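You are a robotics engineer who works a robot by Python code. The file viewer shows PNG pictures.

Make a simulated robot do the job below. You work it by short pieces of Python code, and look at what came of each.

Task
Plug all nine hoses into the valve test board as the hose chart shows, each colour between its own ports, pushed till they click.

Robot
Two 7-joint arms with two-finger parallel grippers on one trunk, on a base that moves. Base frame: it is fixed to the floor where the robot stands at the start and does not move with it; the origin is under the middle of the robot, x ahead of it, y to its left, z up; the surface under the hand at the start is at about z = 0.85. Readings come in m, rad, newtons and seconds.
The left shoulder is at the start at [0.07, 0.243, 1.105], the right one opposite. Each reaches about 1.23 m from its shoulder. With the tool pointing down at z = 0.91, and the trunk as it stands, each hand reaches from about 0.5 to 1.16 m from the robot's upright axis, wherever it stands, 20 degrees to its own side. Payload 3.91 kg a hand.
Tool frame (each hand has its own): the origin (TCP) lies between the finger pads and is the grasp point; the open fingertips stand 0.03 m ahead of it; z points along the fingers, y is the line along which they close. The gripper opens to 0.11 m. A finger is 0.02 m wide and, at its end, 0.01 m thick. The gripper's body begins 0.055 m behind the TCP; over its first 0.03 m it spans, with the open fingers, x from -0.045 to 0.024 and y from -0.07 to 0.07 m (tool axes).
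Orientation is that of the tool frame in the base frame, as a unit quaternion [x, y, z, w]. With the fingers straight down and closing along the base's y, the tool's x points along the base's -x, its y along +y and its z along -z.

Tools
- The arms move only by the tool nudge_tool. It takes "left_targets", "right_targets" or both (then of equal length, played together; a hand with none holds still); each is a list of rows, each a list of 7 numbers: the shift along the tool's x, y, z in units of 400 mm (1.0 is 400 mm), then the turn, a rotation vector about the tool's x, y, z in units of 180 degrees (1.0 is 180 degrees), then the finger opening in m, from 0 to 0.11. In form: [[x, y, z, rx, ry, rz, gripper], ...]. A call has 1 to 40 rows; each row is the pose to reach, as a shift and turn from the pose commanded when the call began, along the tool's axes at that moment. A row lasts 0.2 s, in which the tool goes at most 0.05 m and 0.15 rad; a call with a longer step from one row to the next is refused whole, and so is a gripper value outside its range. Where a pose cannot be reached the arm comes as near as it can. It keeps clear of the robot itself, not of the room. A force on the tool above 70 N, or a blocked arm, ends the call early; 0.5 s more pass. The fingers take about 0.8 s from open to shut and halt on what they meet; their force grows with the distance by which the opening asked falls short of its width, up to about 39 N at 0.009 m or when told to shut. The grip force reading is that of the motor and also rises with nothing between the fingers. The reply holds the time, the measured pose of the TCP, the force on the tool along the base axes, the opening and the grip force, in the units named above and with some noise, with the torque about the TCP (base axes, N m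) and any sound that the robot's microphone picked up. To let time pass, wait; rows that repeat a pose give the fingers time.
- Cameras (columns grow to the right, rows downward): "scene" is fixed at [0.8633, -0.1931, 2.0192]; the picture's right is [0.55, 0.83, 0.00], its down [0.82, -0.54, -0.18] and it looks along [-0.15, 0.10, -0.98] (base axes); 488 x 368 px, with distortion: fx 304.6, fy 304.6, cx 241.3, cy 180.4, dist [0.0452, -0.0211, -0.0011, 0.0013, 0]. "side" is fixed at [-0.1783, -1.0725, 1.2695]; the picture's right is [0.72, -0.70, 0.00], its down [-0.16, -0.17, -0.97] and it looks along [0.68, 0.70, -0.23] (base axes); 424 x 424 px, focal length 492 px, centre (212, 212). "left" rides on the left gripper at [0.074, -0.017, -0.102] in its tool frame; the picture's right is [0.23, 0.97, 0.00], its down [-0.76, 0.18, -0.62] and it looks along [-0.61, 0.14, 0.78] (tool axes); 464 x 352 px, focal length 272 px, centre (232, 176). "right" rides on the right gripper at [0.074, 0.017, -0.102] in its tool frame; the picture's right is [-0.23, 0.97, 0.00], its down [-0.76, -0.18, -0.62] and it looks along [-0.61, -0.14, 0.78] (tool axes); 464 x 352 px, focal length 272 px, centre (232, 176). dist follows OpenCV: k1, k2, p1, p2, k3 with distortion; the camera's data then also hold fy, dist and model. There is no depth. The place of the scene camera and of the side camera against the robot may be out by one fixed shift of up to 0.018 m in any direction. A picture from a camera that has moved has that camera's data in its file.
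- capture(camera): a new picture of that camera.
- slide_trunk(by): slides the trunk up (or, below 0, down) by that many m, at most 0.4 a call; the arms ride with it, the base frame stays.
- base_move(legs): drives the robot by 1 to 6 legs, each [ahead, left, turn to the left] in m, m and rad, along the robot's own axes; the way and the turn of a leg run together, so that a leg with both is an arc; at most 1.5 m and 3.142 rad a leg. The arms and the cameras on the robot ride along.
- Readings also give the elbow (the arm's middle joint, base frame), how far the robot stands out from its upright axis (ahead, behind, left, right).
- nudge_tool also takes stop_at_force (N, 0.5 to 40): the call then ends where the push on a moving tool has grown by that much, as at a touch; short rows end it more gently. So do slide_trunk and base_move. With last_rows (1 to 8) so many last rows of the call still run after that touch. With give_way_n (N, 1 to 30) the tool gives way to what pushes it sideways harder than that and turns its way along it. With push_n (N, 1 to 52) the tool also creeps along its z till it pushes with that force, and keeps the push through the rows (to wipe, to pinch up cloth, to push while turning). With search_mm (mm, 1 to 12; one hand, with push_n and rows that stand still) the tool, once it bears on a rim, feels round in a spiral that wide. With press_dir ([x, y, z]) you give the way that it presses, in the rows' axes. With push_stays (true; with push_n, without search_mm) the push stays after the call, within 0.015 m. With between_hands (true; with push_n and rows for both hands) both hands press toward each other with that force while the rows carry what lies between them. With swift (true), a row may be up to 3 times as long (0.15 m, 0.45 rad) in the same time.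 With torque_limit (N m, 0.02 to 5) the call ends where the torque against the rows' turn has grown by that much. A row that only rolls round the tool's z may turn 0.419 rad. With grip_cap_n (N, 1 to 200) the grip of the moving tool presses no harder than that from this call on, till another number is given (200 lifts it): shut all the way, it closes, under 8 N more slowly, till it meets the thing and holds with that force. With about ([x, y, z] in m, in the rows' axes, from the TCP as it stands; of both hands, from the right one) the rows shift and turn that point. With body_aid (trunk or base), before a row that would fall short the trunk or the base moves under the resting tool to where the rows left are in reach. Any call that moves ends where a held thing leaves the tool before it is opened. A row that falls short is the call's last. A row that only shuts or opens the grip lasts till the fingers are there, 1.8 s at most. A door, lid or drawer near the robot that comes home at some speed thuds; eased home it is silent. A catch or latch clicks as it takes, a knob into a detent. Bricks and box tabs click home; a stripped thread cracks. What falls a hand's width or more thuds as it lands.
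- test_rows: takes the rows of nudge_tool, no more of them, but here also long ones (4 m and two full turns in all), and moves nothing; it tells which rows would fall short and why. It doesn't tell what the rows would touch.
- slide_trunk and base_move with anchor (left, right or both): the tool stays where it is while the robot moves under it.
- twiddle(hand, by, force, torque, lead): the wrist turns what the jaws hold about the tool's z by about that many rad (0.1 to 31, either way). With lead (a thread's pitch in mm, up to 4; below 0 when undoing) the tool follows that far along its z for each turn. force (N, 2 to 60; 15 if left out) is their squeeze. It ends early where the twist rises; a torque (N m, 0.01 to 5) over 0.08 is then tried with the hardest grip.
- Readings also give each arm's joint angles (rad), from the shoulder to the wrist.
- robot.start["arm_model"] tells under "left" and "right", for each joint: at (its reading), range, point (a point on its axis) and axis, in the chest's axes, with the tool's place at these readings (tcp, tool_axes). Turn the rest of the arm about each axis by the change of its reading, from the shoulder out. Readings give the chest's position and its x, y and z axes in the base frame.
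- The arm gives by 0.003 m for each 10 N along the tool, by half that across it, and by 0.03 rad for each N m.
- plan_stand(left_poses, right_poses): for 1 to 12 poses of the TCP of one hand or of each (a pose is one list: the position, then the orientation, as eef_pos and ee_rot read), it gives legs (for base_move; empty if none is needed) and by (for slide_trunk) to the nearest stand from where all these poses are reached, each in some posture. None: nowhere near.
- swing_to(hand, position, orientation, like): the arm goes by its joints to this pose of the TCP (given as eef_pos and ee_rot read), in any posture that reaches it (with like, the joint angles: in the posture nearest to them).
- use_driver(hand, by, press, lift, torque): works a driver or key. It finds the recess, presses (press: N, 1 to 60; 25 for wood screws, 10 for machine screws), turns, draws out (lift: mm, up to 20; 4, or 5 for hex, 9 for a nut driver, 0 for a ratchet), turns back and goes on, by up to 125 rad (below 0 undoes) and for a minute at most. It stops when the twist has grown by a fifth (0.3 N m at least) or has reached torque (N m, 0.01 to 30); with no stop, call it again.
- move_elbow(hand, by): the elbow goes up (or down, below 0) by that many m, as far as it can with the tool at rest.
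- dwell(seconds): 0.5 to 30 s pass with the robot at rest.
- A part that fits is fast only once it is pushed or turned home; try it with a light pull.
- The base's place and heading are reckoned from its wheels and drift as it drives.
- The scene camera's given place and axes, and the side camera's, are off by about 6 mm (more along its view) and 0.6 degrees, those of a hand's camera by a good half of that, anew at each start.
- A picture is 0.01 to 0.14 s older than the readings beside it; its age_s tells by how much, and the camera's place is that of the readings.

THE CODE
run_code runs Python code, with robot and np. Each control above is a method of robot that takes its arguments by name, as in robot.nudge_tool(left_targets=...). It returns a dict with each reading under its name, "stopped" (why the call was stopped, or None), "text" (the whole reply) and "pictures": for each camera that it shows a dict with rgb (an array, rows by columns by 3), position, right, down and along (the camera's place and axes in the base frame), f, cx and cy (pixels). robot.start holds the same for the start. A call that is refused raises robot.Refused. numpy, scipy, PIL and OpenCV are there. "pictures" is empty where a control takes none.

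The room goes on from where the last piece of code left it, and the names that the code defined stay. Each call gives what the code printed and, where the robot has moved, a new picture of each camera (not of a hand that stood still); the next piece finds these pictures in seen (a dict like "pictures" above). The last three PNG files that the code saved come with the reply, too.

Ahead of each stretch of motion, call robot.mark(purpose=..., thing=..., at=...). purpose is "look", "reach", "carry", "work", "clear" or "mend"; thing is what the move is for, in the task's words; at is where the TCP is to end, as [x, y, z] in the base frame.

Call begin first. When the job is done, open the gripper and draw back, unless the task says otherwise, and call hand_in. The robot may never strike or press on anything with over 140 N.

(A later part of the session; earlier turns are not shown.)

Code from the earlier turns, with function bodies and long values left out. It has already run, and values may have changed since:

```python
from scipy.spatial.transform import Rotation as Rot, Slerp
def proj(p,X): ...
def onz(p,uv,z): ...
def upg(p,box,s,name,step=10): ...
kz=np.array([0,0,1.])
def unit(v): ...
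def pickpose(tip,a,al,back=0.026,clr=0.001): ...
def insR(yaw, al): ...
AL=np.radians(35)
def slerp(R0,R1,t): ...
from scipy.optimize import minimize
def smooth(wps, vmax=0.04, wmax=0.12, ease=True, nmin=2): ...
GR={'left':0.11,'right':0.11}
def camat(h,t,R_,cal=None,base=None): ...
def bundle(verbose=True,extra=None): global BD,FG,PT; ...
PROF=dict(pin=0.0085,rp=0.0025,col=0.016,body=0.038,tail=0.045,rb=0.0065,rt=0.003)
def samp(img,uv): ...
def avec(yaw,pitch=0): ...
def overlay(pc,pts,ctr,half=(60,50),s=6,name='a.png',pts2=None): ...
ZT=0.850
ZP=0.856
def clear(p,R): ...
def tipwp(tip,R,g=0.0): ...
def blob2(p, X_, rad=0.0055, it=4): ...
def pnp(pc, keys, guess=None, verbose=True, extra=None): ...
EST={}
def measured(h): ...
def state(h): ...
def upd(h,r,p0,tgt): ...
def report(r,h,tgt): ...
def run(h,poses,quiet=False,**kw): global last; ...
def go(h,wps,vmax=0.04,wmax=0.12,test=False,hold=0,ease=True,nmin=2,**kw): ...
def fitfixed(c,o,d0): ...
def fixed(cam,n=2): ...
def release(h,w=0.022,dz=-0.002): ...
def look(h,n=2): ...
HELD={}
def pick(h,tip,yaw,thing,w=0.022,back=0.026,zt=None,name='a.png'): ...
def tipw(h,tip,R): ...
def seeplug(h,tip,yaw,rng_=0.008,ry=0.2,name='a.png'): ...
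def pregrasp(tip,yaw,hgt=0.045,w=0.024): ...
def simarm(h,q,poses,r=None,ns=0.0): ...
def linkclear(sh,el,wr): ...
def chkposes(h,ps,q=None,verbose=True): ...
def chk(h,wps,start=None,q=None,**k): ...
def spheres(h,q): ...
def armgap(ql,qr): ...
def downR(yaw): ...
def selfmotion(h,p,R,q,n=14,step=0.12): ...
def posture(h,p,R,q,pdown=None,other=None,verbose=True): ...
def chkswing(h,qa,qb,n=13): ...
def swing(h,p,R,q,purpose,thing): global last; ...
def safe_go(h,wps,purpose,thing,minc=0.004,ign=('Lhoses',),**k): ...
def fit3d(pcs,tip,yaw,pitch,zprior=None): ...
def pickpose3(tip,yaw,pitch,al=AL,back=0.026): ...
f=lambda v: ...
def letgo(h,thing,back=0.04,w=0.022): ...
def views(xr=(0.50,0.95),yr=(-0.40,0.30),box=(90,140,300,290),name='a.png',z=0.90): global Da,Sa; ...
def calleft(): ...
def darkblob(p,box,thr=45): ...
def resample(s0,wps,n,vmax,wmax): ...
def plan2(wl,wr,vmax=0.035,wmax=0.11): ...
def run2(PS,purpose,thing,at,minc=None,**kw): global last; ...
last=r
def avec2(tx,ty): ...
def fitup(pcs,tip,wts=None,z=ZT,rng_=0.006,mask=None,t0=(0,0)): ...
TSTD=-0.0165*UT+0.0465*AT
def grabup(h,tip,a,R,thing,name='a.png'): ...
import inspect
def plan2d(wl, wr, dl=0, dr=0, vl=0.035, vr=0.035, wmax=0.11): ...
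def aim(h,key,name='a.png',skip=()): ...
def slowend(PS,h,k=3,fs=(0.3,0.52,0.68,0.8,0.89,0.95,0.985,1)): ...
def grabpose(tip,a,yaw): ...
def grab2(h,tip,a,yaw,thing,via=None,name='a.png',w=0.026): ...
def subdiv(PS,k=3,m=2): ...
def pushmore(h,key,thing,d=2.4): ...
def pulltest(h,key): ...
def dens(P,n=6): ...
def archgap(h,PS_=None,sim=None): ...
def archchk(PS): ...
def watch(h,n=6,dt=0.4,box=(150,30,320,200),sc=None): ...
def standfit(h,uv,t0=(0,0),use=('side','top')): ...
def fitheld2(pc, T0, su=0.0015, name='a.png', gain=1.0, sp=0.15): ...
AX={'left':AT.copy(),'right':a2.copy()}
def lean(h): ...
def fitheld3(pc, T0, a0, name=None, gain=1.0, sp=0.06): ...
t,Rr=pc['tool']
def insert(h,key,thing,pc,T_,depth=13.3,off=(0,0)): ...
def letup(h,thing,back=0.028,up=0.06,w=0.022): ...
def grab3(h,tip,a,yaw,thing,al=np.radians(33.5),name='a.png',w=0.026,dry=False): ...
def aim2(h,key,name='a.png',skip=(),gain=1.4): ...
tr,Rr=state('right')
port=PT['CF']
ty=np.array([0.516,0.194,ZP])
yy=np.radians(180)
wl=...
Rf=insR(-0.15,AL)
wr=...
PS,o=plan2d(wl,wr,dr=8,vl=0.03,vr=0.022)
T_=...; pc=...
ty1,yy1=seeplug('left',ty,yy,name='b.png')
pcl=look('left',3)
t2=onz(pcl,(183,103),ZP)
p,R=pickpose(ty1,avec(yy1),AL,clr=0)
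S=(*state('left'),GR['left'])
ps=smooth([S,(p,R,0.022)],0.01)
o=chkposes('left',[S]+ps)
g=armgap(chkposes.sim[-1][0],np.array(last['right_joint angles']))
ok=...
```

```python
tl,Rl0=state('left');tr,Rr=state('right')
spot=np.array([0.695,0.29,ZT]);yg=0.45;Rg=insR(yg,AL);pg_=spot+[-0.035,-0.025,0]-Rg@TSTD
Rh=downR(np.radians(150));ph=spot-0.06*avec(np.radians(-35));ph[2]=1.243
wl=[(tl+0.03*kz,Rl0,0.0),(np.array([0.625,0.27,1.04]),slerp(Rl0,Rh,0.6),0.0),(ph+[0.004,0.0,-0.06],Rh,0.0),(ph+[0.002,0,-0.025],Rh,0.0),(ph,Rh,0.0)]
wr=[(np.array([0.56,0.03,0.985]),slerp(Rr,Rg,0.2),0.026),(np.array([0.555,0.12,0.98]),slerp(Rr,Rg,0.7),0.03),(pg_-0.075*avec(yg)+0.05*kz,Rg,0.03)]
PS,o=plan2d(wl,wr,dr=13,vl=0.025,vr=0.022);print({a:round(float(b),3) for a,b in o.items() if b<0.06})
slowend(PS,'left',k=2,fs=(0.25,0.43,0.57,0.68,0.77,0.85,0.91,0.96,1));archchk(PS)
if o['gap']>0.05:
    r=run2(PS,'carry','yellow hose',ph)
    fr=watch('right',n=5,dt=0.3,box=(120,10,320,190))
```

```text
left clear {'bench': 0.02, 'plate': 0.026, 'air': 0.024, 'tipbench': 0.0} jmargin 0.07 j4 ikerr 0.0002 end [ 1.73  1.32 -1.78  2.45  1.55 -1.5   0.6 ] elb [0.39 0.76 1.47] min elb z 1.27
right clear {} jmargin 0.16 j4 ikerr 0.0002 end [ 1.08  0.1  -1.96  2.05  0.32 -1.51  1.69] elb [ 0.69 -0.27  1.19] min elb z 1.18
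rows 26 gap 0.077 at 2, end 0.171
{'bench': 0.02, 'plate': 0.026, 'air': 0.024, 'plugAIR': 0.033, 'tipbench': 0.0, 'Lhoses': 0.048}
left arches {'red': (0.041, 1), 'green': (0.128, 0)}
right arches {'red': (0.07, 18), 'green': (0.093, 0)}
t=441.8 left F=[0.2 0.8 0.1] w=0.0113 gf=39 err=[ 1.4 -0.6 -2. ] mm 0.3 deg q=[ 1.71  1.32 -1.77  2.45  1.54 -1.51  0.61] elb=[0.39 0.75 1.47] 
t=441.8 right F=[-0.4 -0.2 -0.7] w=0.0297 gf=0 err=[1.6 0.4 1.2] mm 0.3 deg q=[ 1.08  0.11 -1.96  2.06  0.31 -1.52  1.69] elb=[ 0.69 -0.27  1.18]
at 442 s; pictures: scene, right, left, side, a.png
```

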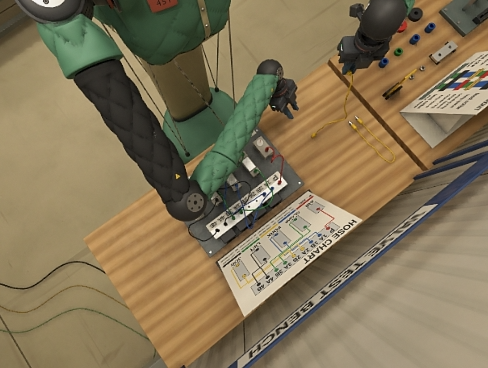

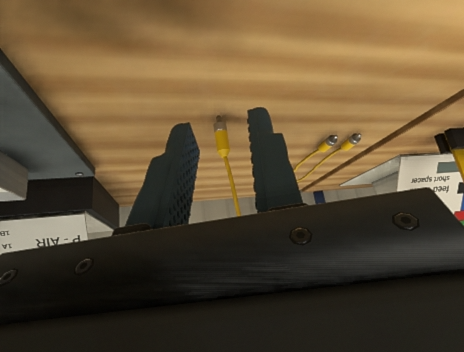

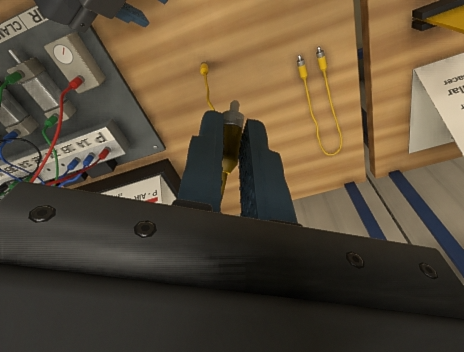

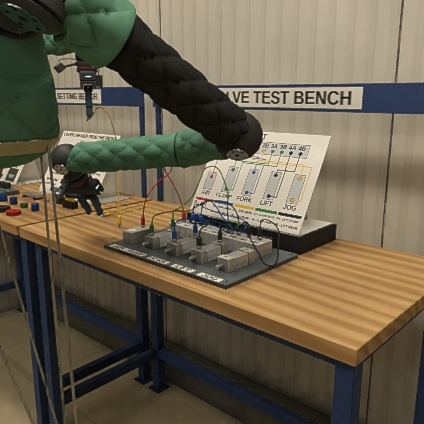

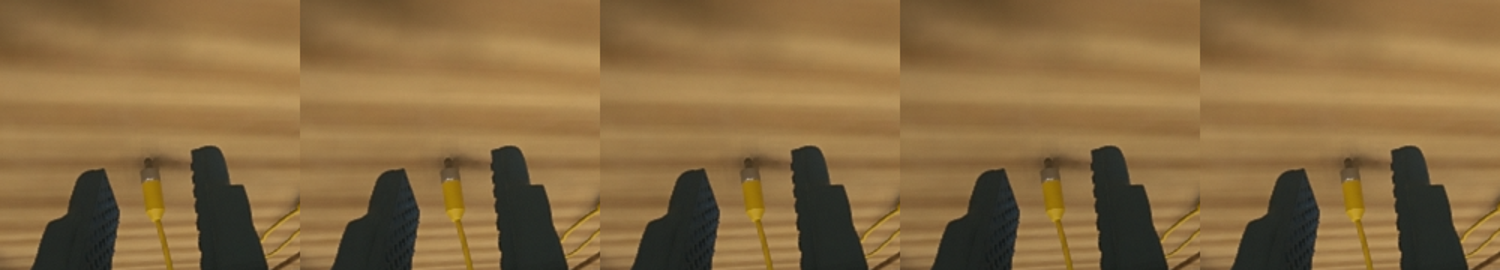

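```python
tp,a=standfit('right',(120+147/1.5,10+158/1.5),t0=(-0.15,-0.15))
```

```text
[0.6989 0.2617 0.85  ] [0.6992 0.262  0.85  ] [-10.5  -4.4] 13.3 [ 0.3  0.4 -1.2  2.4  0.1  0.1 -2.5 -0.8]
at 442 s; pictures: t.png, a.png
```

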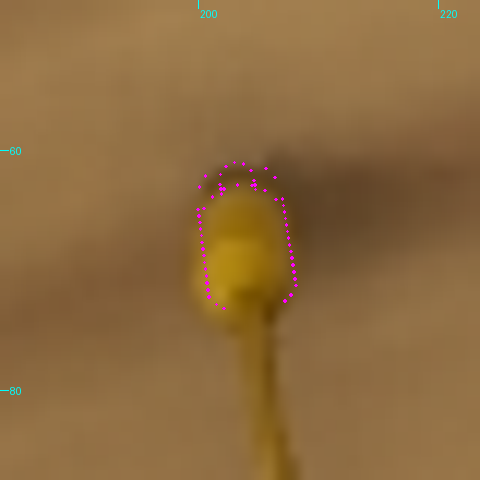

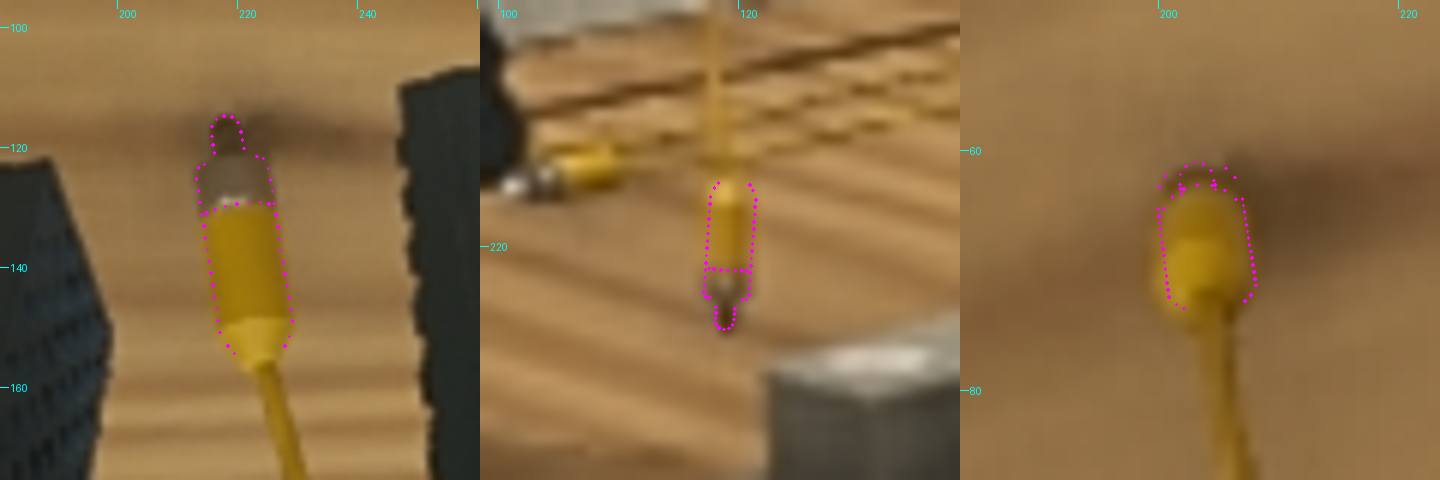

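```python
yg=0.35;pcg=grab3('right',tp,a,yg,'yellow hose',al=np.radians(32))
```

```text
right clear {'tipbench': 0.018} jmargin 0.47 j4 ikerr 0.0002 end [ 1.08  0.07 -1.83  1.73  0.66 -1.35  1.5 ] elb [ 0.69 -0.24  1.19] min elb z 1.19
{'red': (0.006, 9), 'green': (0.107, 9)} gap 0.092
t=444.5 right F=[ 0.3  0.7 -0.1] w=0.0264 gf=0 err=[ 1.8 -0.4 -2.3] mm 0.3 deg q=[ 1.09  0.07 -1.84  1.74  0.65 -1.35  1.51] elb=[ 0.69 -0.25  1.19] 
  before closing [0.6977 0.2616 0.85  ] [-13.2  -4.3] 5.6 off u 0.3 y -0.3
t=445.6 right F=[ 0.  -0.4  0.6] w=0.0114 gf=39 err=[-0.4 -0.4  0.7] mm 0.2 deg q=[ 1.09  0.07 -1.84  1.74  0.66 -1.35  1.51] elb=[ 0.7  -0.25  1.19] 
  held [12.1  0.1 49.7] lean 30.0 [0.501 0.    0.866] 4.8 tip z 0.8486
at 446 s; pictures: scene, right, side, a.png
```

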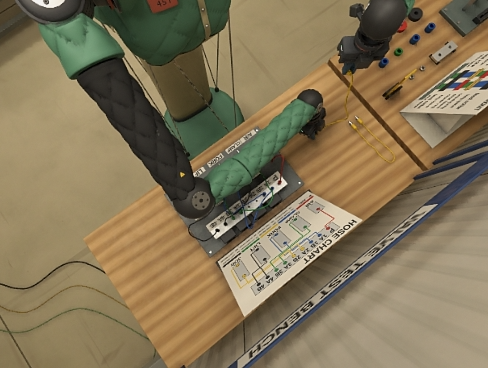

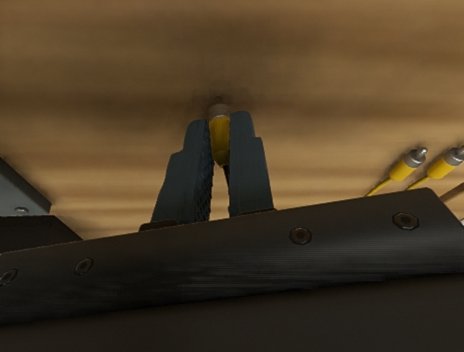

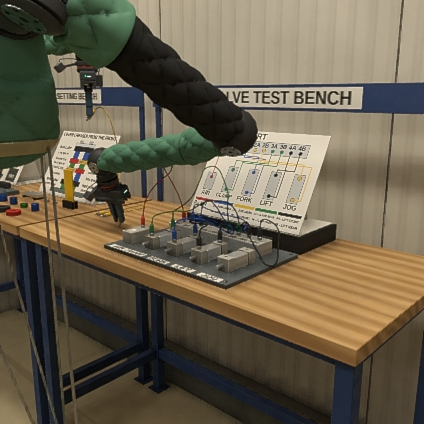

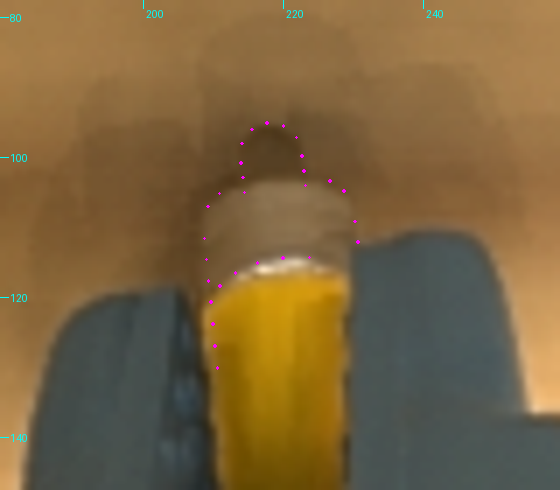

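```python
HELD['right']=np.array([12.7,0.1,48.2])*1e-3;AX['right']=np.array([np.sin(np.radians(34.5)),0,np.cos(np.radians(34.5))]);HELD['left'][1]=0.0001
tr,Rr0=state('right');tip0=tr+Rr0@HELD['right'];tl,Rl0=state('left');port=PT['2A'];Rg=insR(0.12,lean('right'));Rh2=downR(np.radians(150));print(tl-tip0,tip0)
tips=[tip0+[0,0,0.06],np.array([0.70,0.235,1.10]),np.array([0.725,0.08,1.17]),np.array([0.775,-0.05,1.15]),port+[0.007,0,0.16],port+[0.007,0,0.045],port+[0,0,0.014]]
fr_=[0,0.2,0.6,0.9,1,1,1]
wr=[tipw('right',x,slerp(Rr0,Rg,f)) for x,f in zip(tips,fr_)]
offs=[(-0.052,0.062,0.385),(-0.045,0.06,0.365),(-0.045,0.06,0.36),(-0.05,0.06,0.36),(-0.055,0.06,0.36),(-0.055,0.06,0.36),(-0.05,0.06,0.36)]
wl=[(x+o_,slerp(Rl0,Rh2,f),0.0) for x,o_,f in zip(tips,offs,fr_)]
PS,o=plan2(wl,wr,vmax=0.035);print({a:round(float(b),3) for a,b in o.items() if b<0.06});archchk(PS)
print(np.round([np.linalg.norm(a[0]-(b[0]+b[1]@HELD['right'])) for a,b in zip(PS['left'],PS['right'])],3))
print({k:round(float(v),3) for k,v in clear(*tipw('right',port-0.009*kz,Rg)[:2]).items() if v<0.05})
```

```text
[-0.05178351  0.06206819  0.3925922 ] [0.6985224  0.26190682 0.84980008]
left clear {} jmargin 0.06 j4 ikerr 0.0001 end [ 1.78  0.52 -1.77  2.12  1.68 -1.41  1.06] elb [0.7  0.48 1.55] min elb z 1.47
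right clear {'tipbench': 0.018} jmargin 0.17 j4 ikerr 0.0002 end [ 1.08  0.72 -1.76  2.12  0.36 -1.28  1.54] elb [ 0.6  -0.57  1.25] min elb z 1.20
rows 26 gap 0.075
{'plugCR': 0.058, 'tipbench': 0.018}
left arches {'red': (0.147, 24), 'green': (0.2, 24)}
right arches {'red': (0.018, 0), 'green': (0.017, 20)}
[0.4   0.399 0.398 0.396 0.395 0.393 0.39  0.386 0.378 0.374 0.372 0.369
 0.367 0.365 0.365 0.365 0.365 0.362 0.362 0.363 0.365 0.366 0.367 0.369
 0.369 0.368]
{'plugFR': 0.04, 'plugFF': 0.043, 'plugCR': 0.035, 'plugCF': 0.047}
at 446 s; pictures: none, as the robot has not moved
```

```python
subdiv(PS,5,2)
r=run2(PS,'carry','yellow hose',wr[-1][0])
if r is not None and not r['stopped']:
    pc=aim2('right','2A');Lt=look('left',4);overlay(Lt,[PT[k] for k in('2A','2B','3A','3B')],proj(Lt,port),(60,45),8,'b.png')
    T_,aa,sc=fitheld3(pc,HELD['right'],AX['right'],'c.png',gain=1.5);print(T_*1e3,np.degrees(np.arctan2(aa[0],aa[2])),sc)
```

```text
t=452.9 left F=[ 0.1  0.4 -1.1] w=0.0113 gf=39 err=[-1.3 -0.4  0.5] mm 0.2 deg q=[ 1.78  0.53 -1.77  2.14  1.67 -1.4   1.06] elb=[0.69 0.48 1.55] 
t=452.9 right F=[ 0.3 -0.5  0.8] w=0.0114 gf=39 err=[-1.8 -0.6  0.7] mm 0.3 deg q=[ 1.08  0.71 -1.76  2.12  0.35 -1.3   1.55] elb=[ 0.6  -0.57  1.25] 
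res {'2B': 0.01} shift [ 1.  -0.4  3.1] tip-port [-0.1 -0.3 17.4]
[12.2122225  -0.39395002 48.88017578] 32.76475477737262 6.844986595310478
at 453 s; pictures: scene, right, left, side, a.png, b.png, c.png
```

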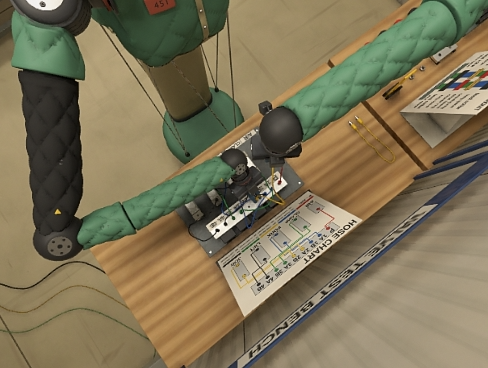

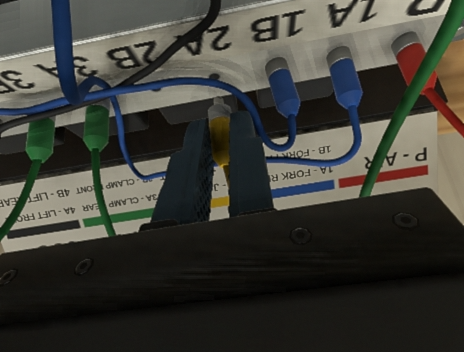

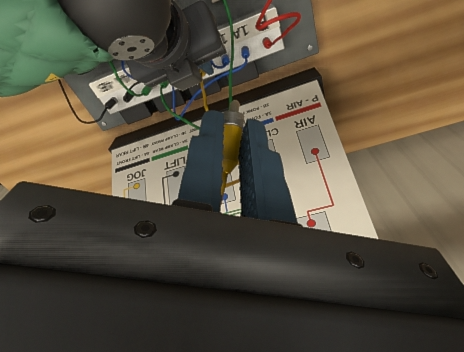

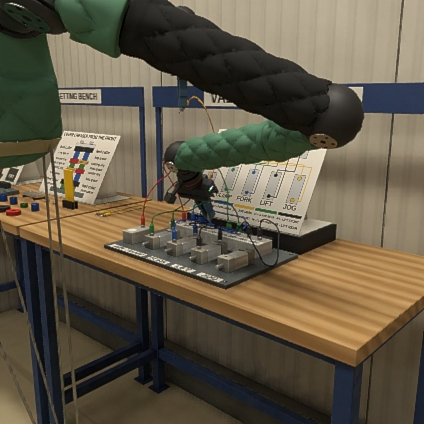

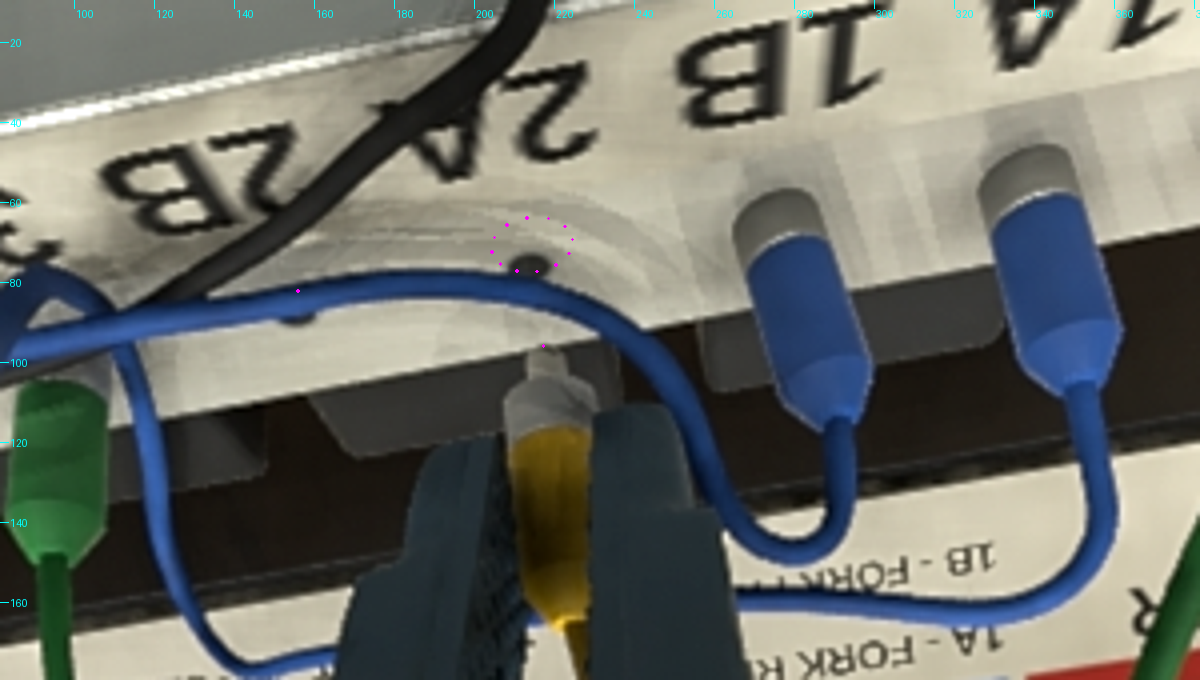

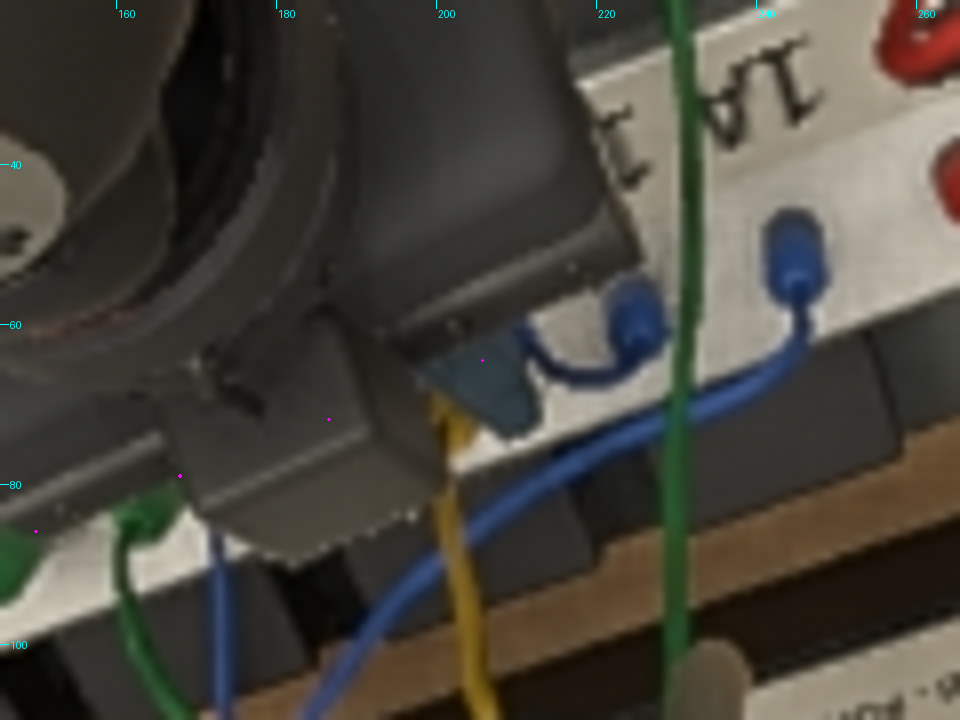

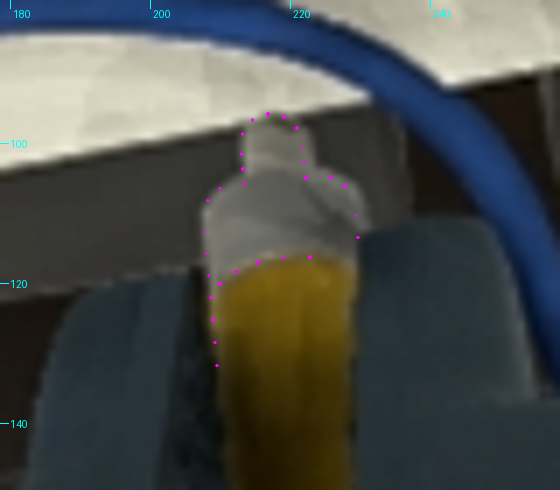

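```python
pc0=look('right',8)
def rimfit(pc0,holes,plugs,gain=1.3,name='a.png'):
    # holes: {key:(from,to)} arc of the rim in degrees (0 = toward the camera); plugs: keys whose collar foot shows
    h=pc0['cam'];t,R_=pc0['tool'];img=pc0['rgb'].astype(float).mean(2,keepdims=True);P=[];N=[]
    for k,rad,(a0,a1) in [(k,0.0032,v) for k,v in holes.items()]+[(k,0.006,(-70,70)) for k in plugs]:
        d=pc0['position']-PT[k];y0=np.arctan2(d[1],d[0])
        for an in np.radians(np.linspace(a0,a1,9)): P.append(PT[k]+rad*avec(y0+an));N.append(avec(y0+an))
    P=np.array(P);N=np.array(N)
    def mk(v): return camat(h,t+v[:3]*1e-3,Rot.from_rotvec(v[3:]*1e-3).as_matrix()@R_,base=pc0)
    def sc(v):
        q=mk(v);uv=proj(q,P);nn=proj(q,P+1e-4*N)-uv;nn/=np.linalg.norm(nn,axis=1,keepdims=True)
        g=(samp(img,uv+0.9*nn)-samp(img,uv-0.9*nn))[:,0];return (np.sign(g)*np.sqrt(np.abs(g))).mean()-0.03*np.sum(v[:3]**2)/1.5**2-0.03*np.sum(v[3:]**2)/3**2
    g=sorted([(-sc(np.array([i,j,k,0,0,0.])),i,j,k) for i in(-2,-1,0,1,2) for j in np.arange(-2.5,2.6,0.5) for k in np.arange(-2.5,2.6,0.5)])[:3];res=[]
    for _,i,j,k in g:
        v0=np.array([i,j,k,0,0,0.]);res.append(minimize(lambda v:-sc(v),v0,method='Nelder-Mead',options=dict(initial_simplex=np.vstack([v0,v0+0.5*np.eye(6)]),xatol=0.02,fatol=1e-4,maxiter=1500)))
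    s=min(res,key=lambda s:s.fun);q=mk(s.x);q['ob']={};print('rim',[(r.x[:3].round(1).tolist(),round(float(-r.fun),2)) for r in res],s.x[3:].round(1))
    overlay(dict(q,rgb=np.clip(q['rgb'].astype(float)*gain,0,255).astype(np.uint8)),P,(245,85),(125,50),6,name);return q
pc=rimfit(pc0,{'2A':(-95,95),'2B':(130,230)},['1B','1A']);t,Rr=pc['tool'];T_=np.array([12.5,0.0,48.5])*1e-3
print('tip-port',((t+Rr@T_-port)*1e3).round(1))
```

```text
Traceback (most recent call last):
  File "code165", line 18, in <module>
    pc=rimfit(pc0,{'2A':(-95,95),'2B':(130,230)},['1B','1A']);t,Rr=pc['tool'];T_=np.array([12.5,0.0,48.5])*1e-3
  File "code165", line 13, in rimfit
    g=sorted([(-sc(np.array([i,j,k,0,0,0.])),i,j,k) for i in(-2,-1,0,1,2) for j in np.arange(-2.5,2.6,0.5) for k in np.arange(-2.5,2.6,0.5)])[:3];res=[]
                ~~^^^^^^^^^^^^^^^^^^^^^^^^^^
  File "code165", line 12, in sc
    g=(samp(img,uv+0.9*nn)-samp(img,uv-0.9*nn))[:,0];return (np.sign(g)*np.sqrt(np.abs(g))).mean()-0.03*np.sum(v[:3]**2)/1.5**2-0.03*np.sum(v[3:]**2)/3**2
       ~~~~^^^^^^^^^^^^^^^
  File "code17", line 18, in samp
    def samp(img,uv): return np.stack([map_coordinates(img[...,c],[uv[...,1]-0.5,uv[...,0]-0.5],order=1,mode='nearest') for c in range(3)],-1)
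                                                       ~~~^^^^^^^
IndexError: index 1 is out of bounds for axis 2 with size 1
at 453 s; pictures: none, as the robot has not moved
```

```python
src=inspect.getsource(rimfit).replace(".mean(2,keepdims=True)","").replace("[:,0];return",".mean(1);return");exec(src)
pc=rimfit(pc0,{'2A':(-95,95),'2B':(130,230)},['1B','1A']);t,Rr=pc['tool'];T_=np.array([12.5,0.0,48.5])*1e-3
print('tip-port',((t+Rr@T_-port)*1e3).round(1))
```

```text
rim [([0.6, 0.3, -0.4], 6.77), ([0.6, 0.3, -0.4], 6.77), ([0.6, 0.3, -0.3], 6.77)] [-0.5  0.2  1.1]
tip-port [-0.2  0.3 13.8]
at 453 s; pictures: a.png
```

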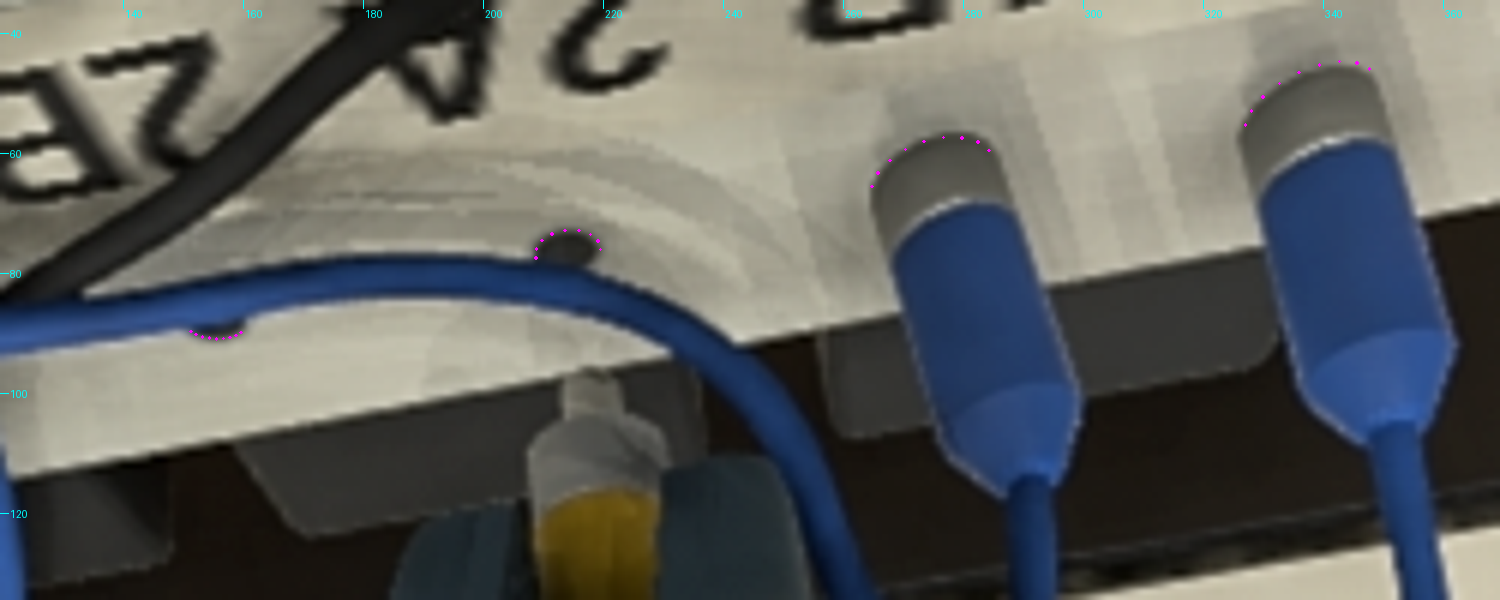

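```python
EST['right']=pc['tool'];HELD['right']=T_;ex_=avec(BD[3])
ps=[tipw('right',port+d*1e-3*ex_+z*1e-3*kz,Rg) for d,z in[(2,10),(3,6),(2,3.2),(-3,3),(-8,3),(-12,3),(-13,3),(-9,3),(-4,3.3),(-1,3.8),(0,4)]]
robot.mark(purpose='work',thing='yellow hose',at=ps[-1][0].round(3).tolist());r=run('right',ps,stop_at_force=6)
pc0=look('right',8);pc=rimfit(pc0,{},['1B','1A']);t,Rr=pc['tool'];print('tip-port',((t+Rr@T_-port)*1e3).round(1))
Lt=look('left',4);overlay(Lt,[PT[k] for k in('2A','2B','3A','3B')],proj(Lt,port),(60,45),8,'b.png')
```

```text
t=455.3 right F=[-0.6 -0.6  0.3] w=0.0114 gf=39 err=[-0.4 -0.4 -1.4] mm 0.3 deg q=[ 1.08  0.7  -1.76  2.12  0.34 -1.29  1.56] elb=[ 0.6  -0.57  1.24] 
rim [([-1.0, 0.5, 1.0], 5.99), ([-1.0, 0.4, 1.0], 5.99), ([-0.9, 0.5, 0.9], 5.99)] [-5.9 -0.2  5.3]
tip-port [-1.1  0.3  4.9]
at 455 s; pictures: scene, right, side, a.png, b.png
```

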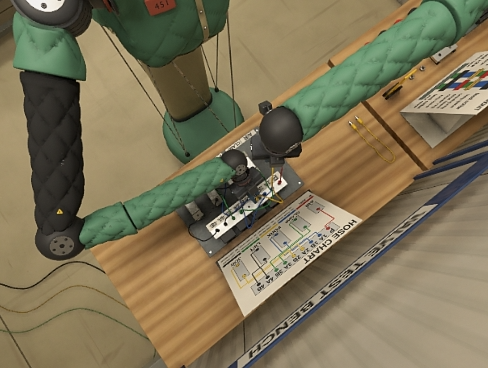

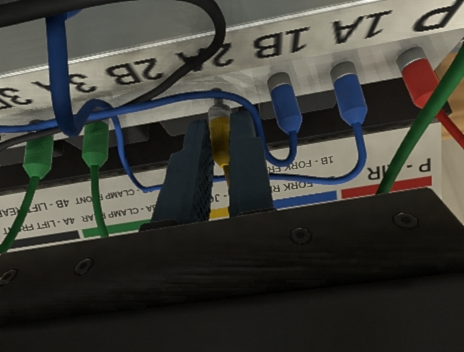

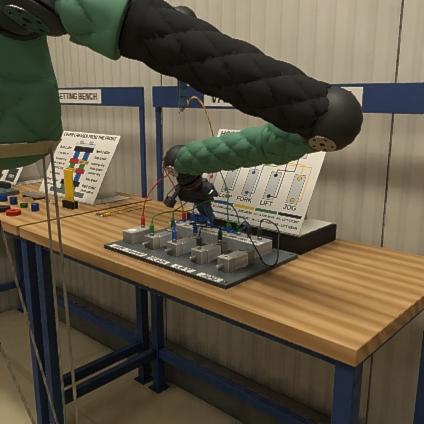

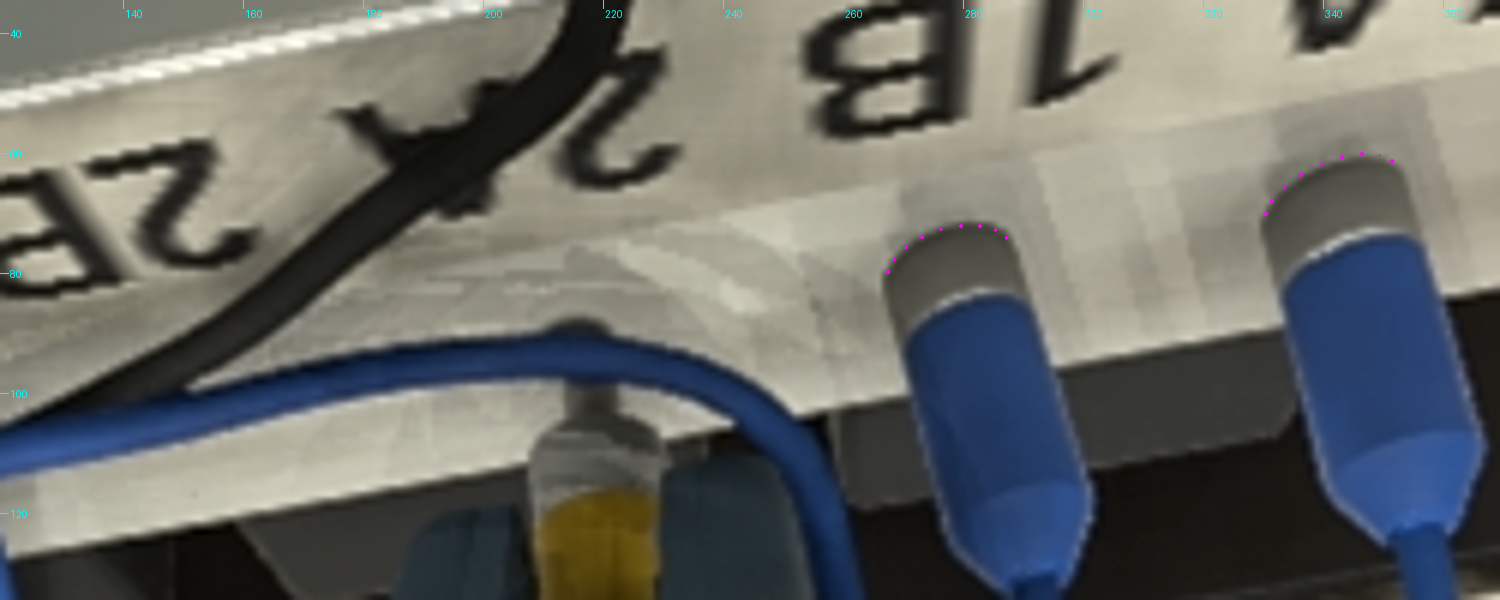

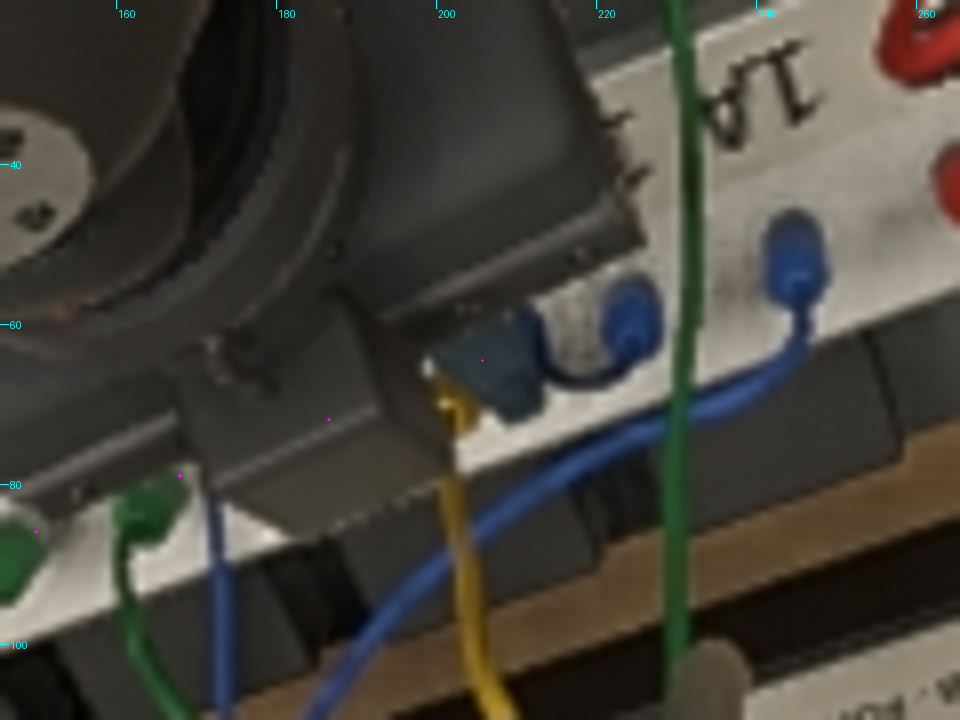

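```python
pc0=look('right',16);img=pc0['rgb'].astype(float)
def width(img,c,d,half=8,along=2):
    d=unit(np.array(d,float));n=np.array([-d[1],d[0]]);s=np.arange(-half,half+.01,0.1);out=[]
    for k in np.linspace(-along,along,5):
        v=samp(img,np.array(c)+k*d+s[:,None]*n);f=v[:,0]+v[:,1]*0.3
        g=np.gradient(np.convolve(v[:,2]-v[:,0],np.ones(5)/5,'same'));g[:6]=0;g[-6:]=0;m=len(s)//2
        g2=np.gradient(np.convolve(v[:,0],np.ones(5)/5,'same'));g2[:6]=0;g2[-6:]=0
        out.append((s[m+np.argmax(g2[m:])]-s[np.argmin(g2[:m])],s[m+np.argmin(g[m:])]-s[np.argmax(g[:m])]))
    return np.median(out,0).round(2)
for c,d in[((196,94.5),(1,-0.1)),((204,93.8),(1,-0.04)),((228,95),(1,0.2)),((180,97.5),(1,-0.17)),((160,101.5),(1,-0.2))]: print(c,width(img,c,d))
q=dict(pc,rgb=pc0['rgb'])
for k in('1B','1A'):
    P=PT[k]+0.043*kz;uv=proj(q,P);dz=(P-q['position'])@q['along'];print(k,uv.round(1),'depth %.1f'%(dz*1e3),width(img,uv,proj(q,P+0.002*kz)-uv,along=1))
for hgt in(0.004,0.008,0.012,0.016):
    P=onz(q,(204,93.8),0.8992+hgt);print(hgt,((P-port)*1e3).round(1),'depth %.1f'%((P-q['position'])@q['along']*1e3))
upg(dict(pc0,rgb=np.clip(img*1.5,0,255).astype(np.uint8)),(170,70,370,170),7,'a.png',10)
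```

```text
(196, 94.5) [8.1 7.1]
(204, 93.8) [8.  6.4]
(228, 95) [7.8 6.6]
(180, 97.5) [8.  6.8]
(160, 101.5) [8.  6.6]
1B [292.6 148.4] depth 142.6 [8.2 7. ]
1A [362.4 137.3] depth 140.0 [8.2 7.5]
0.004 [-4.4 -7.1  4. ] depth 152.8
0.008 [-10.1  -6.6   8. ] depth 146.1
0.012 [-15.9  -6.   12. ] depth 139.5
0.016 [-21.6  -5.5  16. ] depth 132.8
at 455 s; pictures: a.png
```

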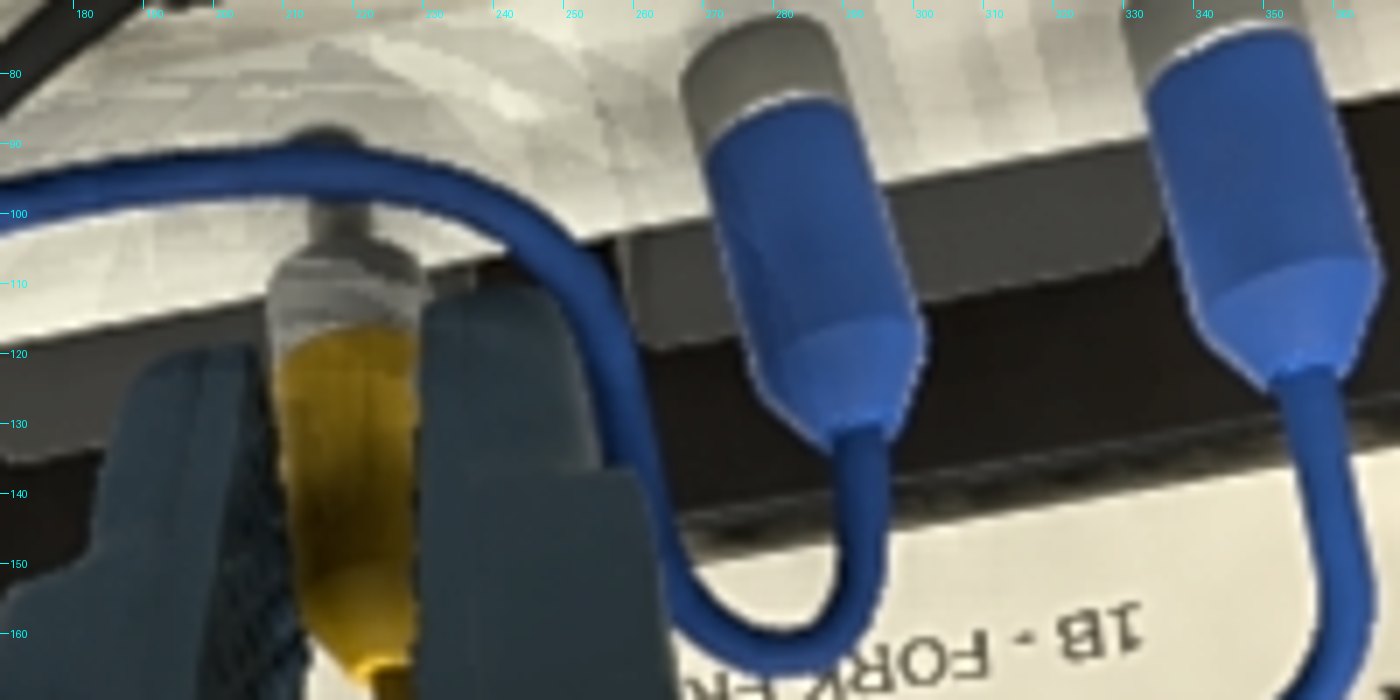

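```python
pc=rimfit(pc0,{'2A':(-60,60)},['1B','1A']);t,Rr=pc['tool'];print('tip-port',((t+Rr@T_-port)*1e3).round(1))
ok=insert('right','2A','yellow hose',pc,T_,off=(0,-0.0004))
pcb=look('right',4);upg(dict(pcb,rgb=np.clip(pcb['rgb'].astype(float)*1.5,0,255).astype(np.uint8)),(130,60,380,190),6,'b.png',10)
```

```text
rim [([-0.2, 0.8, 0.2], 6.41), ([-0.1, 0.8, 0.2], 6.41), ([-0.2, 0.8, 0.2], 6.41)] [-3.3 -0.1  3. ]
tip-port [-0.3  0.7  4.1]
t=458.3 right F=[ 2.5  0.6 11.8] w=0.0114 gf=39 err=[ 0.3 -1.   3.7] mm 0.7 deg q=[ 1.06  0.7  -1.76  2.09  0.31 -1.27  1.56] elb=[ 0.6  -0.57  1.23] 
NO CLEAN SNAP
at 458 s; pictures: scene, right, side, a.png, b.png
```

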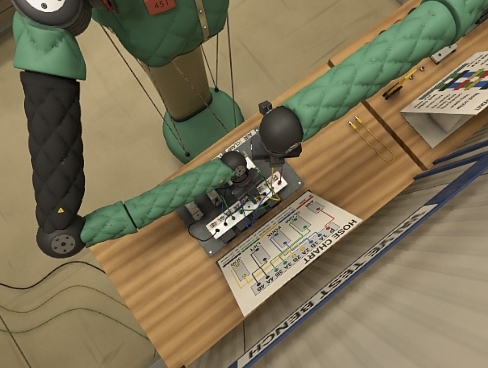

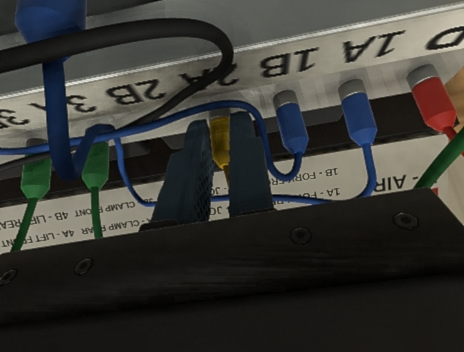

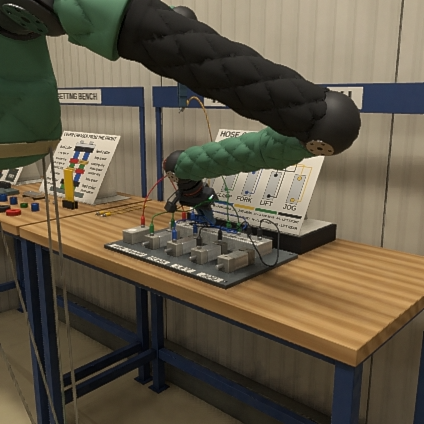

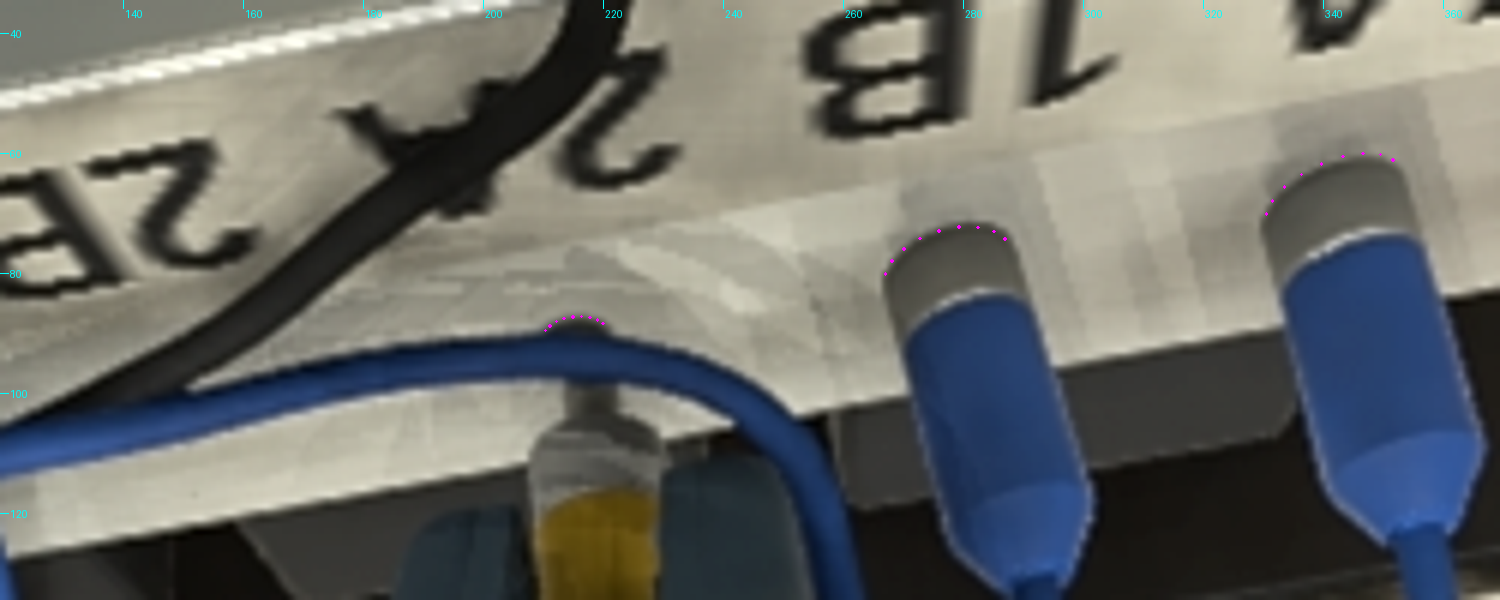

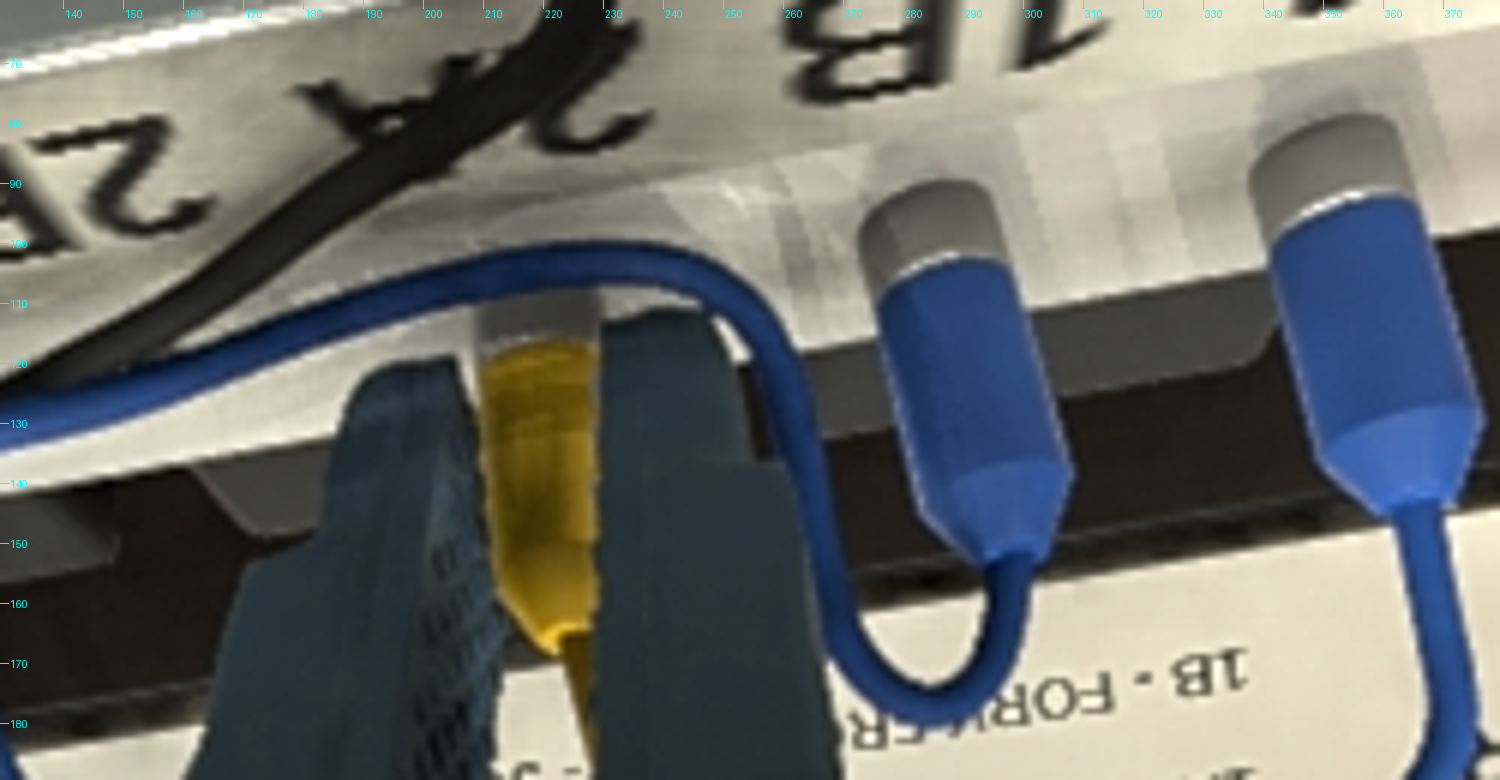

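```python
pc2=rimfit(look('right',8),{},['1B','1A'],name='a.png');t,Rr=pc2['tool'];print('tip-port',((t+Rr@T_-port)*1e3).round(1))
for k in('2A','1B','1A'):
    d=pc2['position']-PT[k];f=unit([d[0],d[1],0]);print(k,'foot',proj(pc2,PT[k]+0.006*f).round(1),'colour edge',proj(pc2,PT[k]+0.006*f+(PROF['col']-PROF['pin'])*kz).round(1))
for x,z in[(6,2),(8,2),(8,3.5),(10,4),(12,6)]: print(x,z,proj(pc2,port-x*1e-3*ex_+z*1e-3*kz).round(1))
print(PROF)
```

```text
rim [([-1.0, -0.3, -2.2], 5.31), ([-0.9, -0.3, -2.2], 5.29), ([-1.0, -0.3, -2.2], 5.31)] [-10.2   0.    6.3]
tip-port [ -0.9  -1.1 -15.1]
2A foot [222.2 115.2] colour edge [223.8 128.3]
1B foot [286.  104.6] colour edge [288.8 117.8]
1A foot [352.2  94.1] colour edge [356.  107.3]
6 2 [221.7 118.6]
8 2 [221.2 116.7]
8 3.5 [221.5 119.3]
10 4 [221.  118.2]
12 6 [220.9 119.8]
{'pin': np.float64(0.0089), 'rp': np.float64(0.0025), 'col': np.float64(0.0168), 'body': np.float64(0.0372), 'tail': np.float64(0.042), 'rb': np.float64(0.0061), 'rt': 0.003}
at 458 s; pictures: a.png
```

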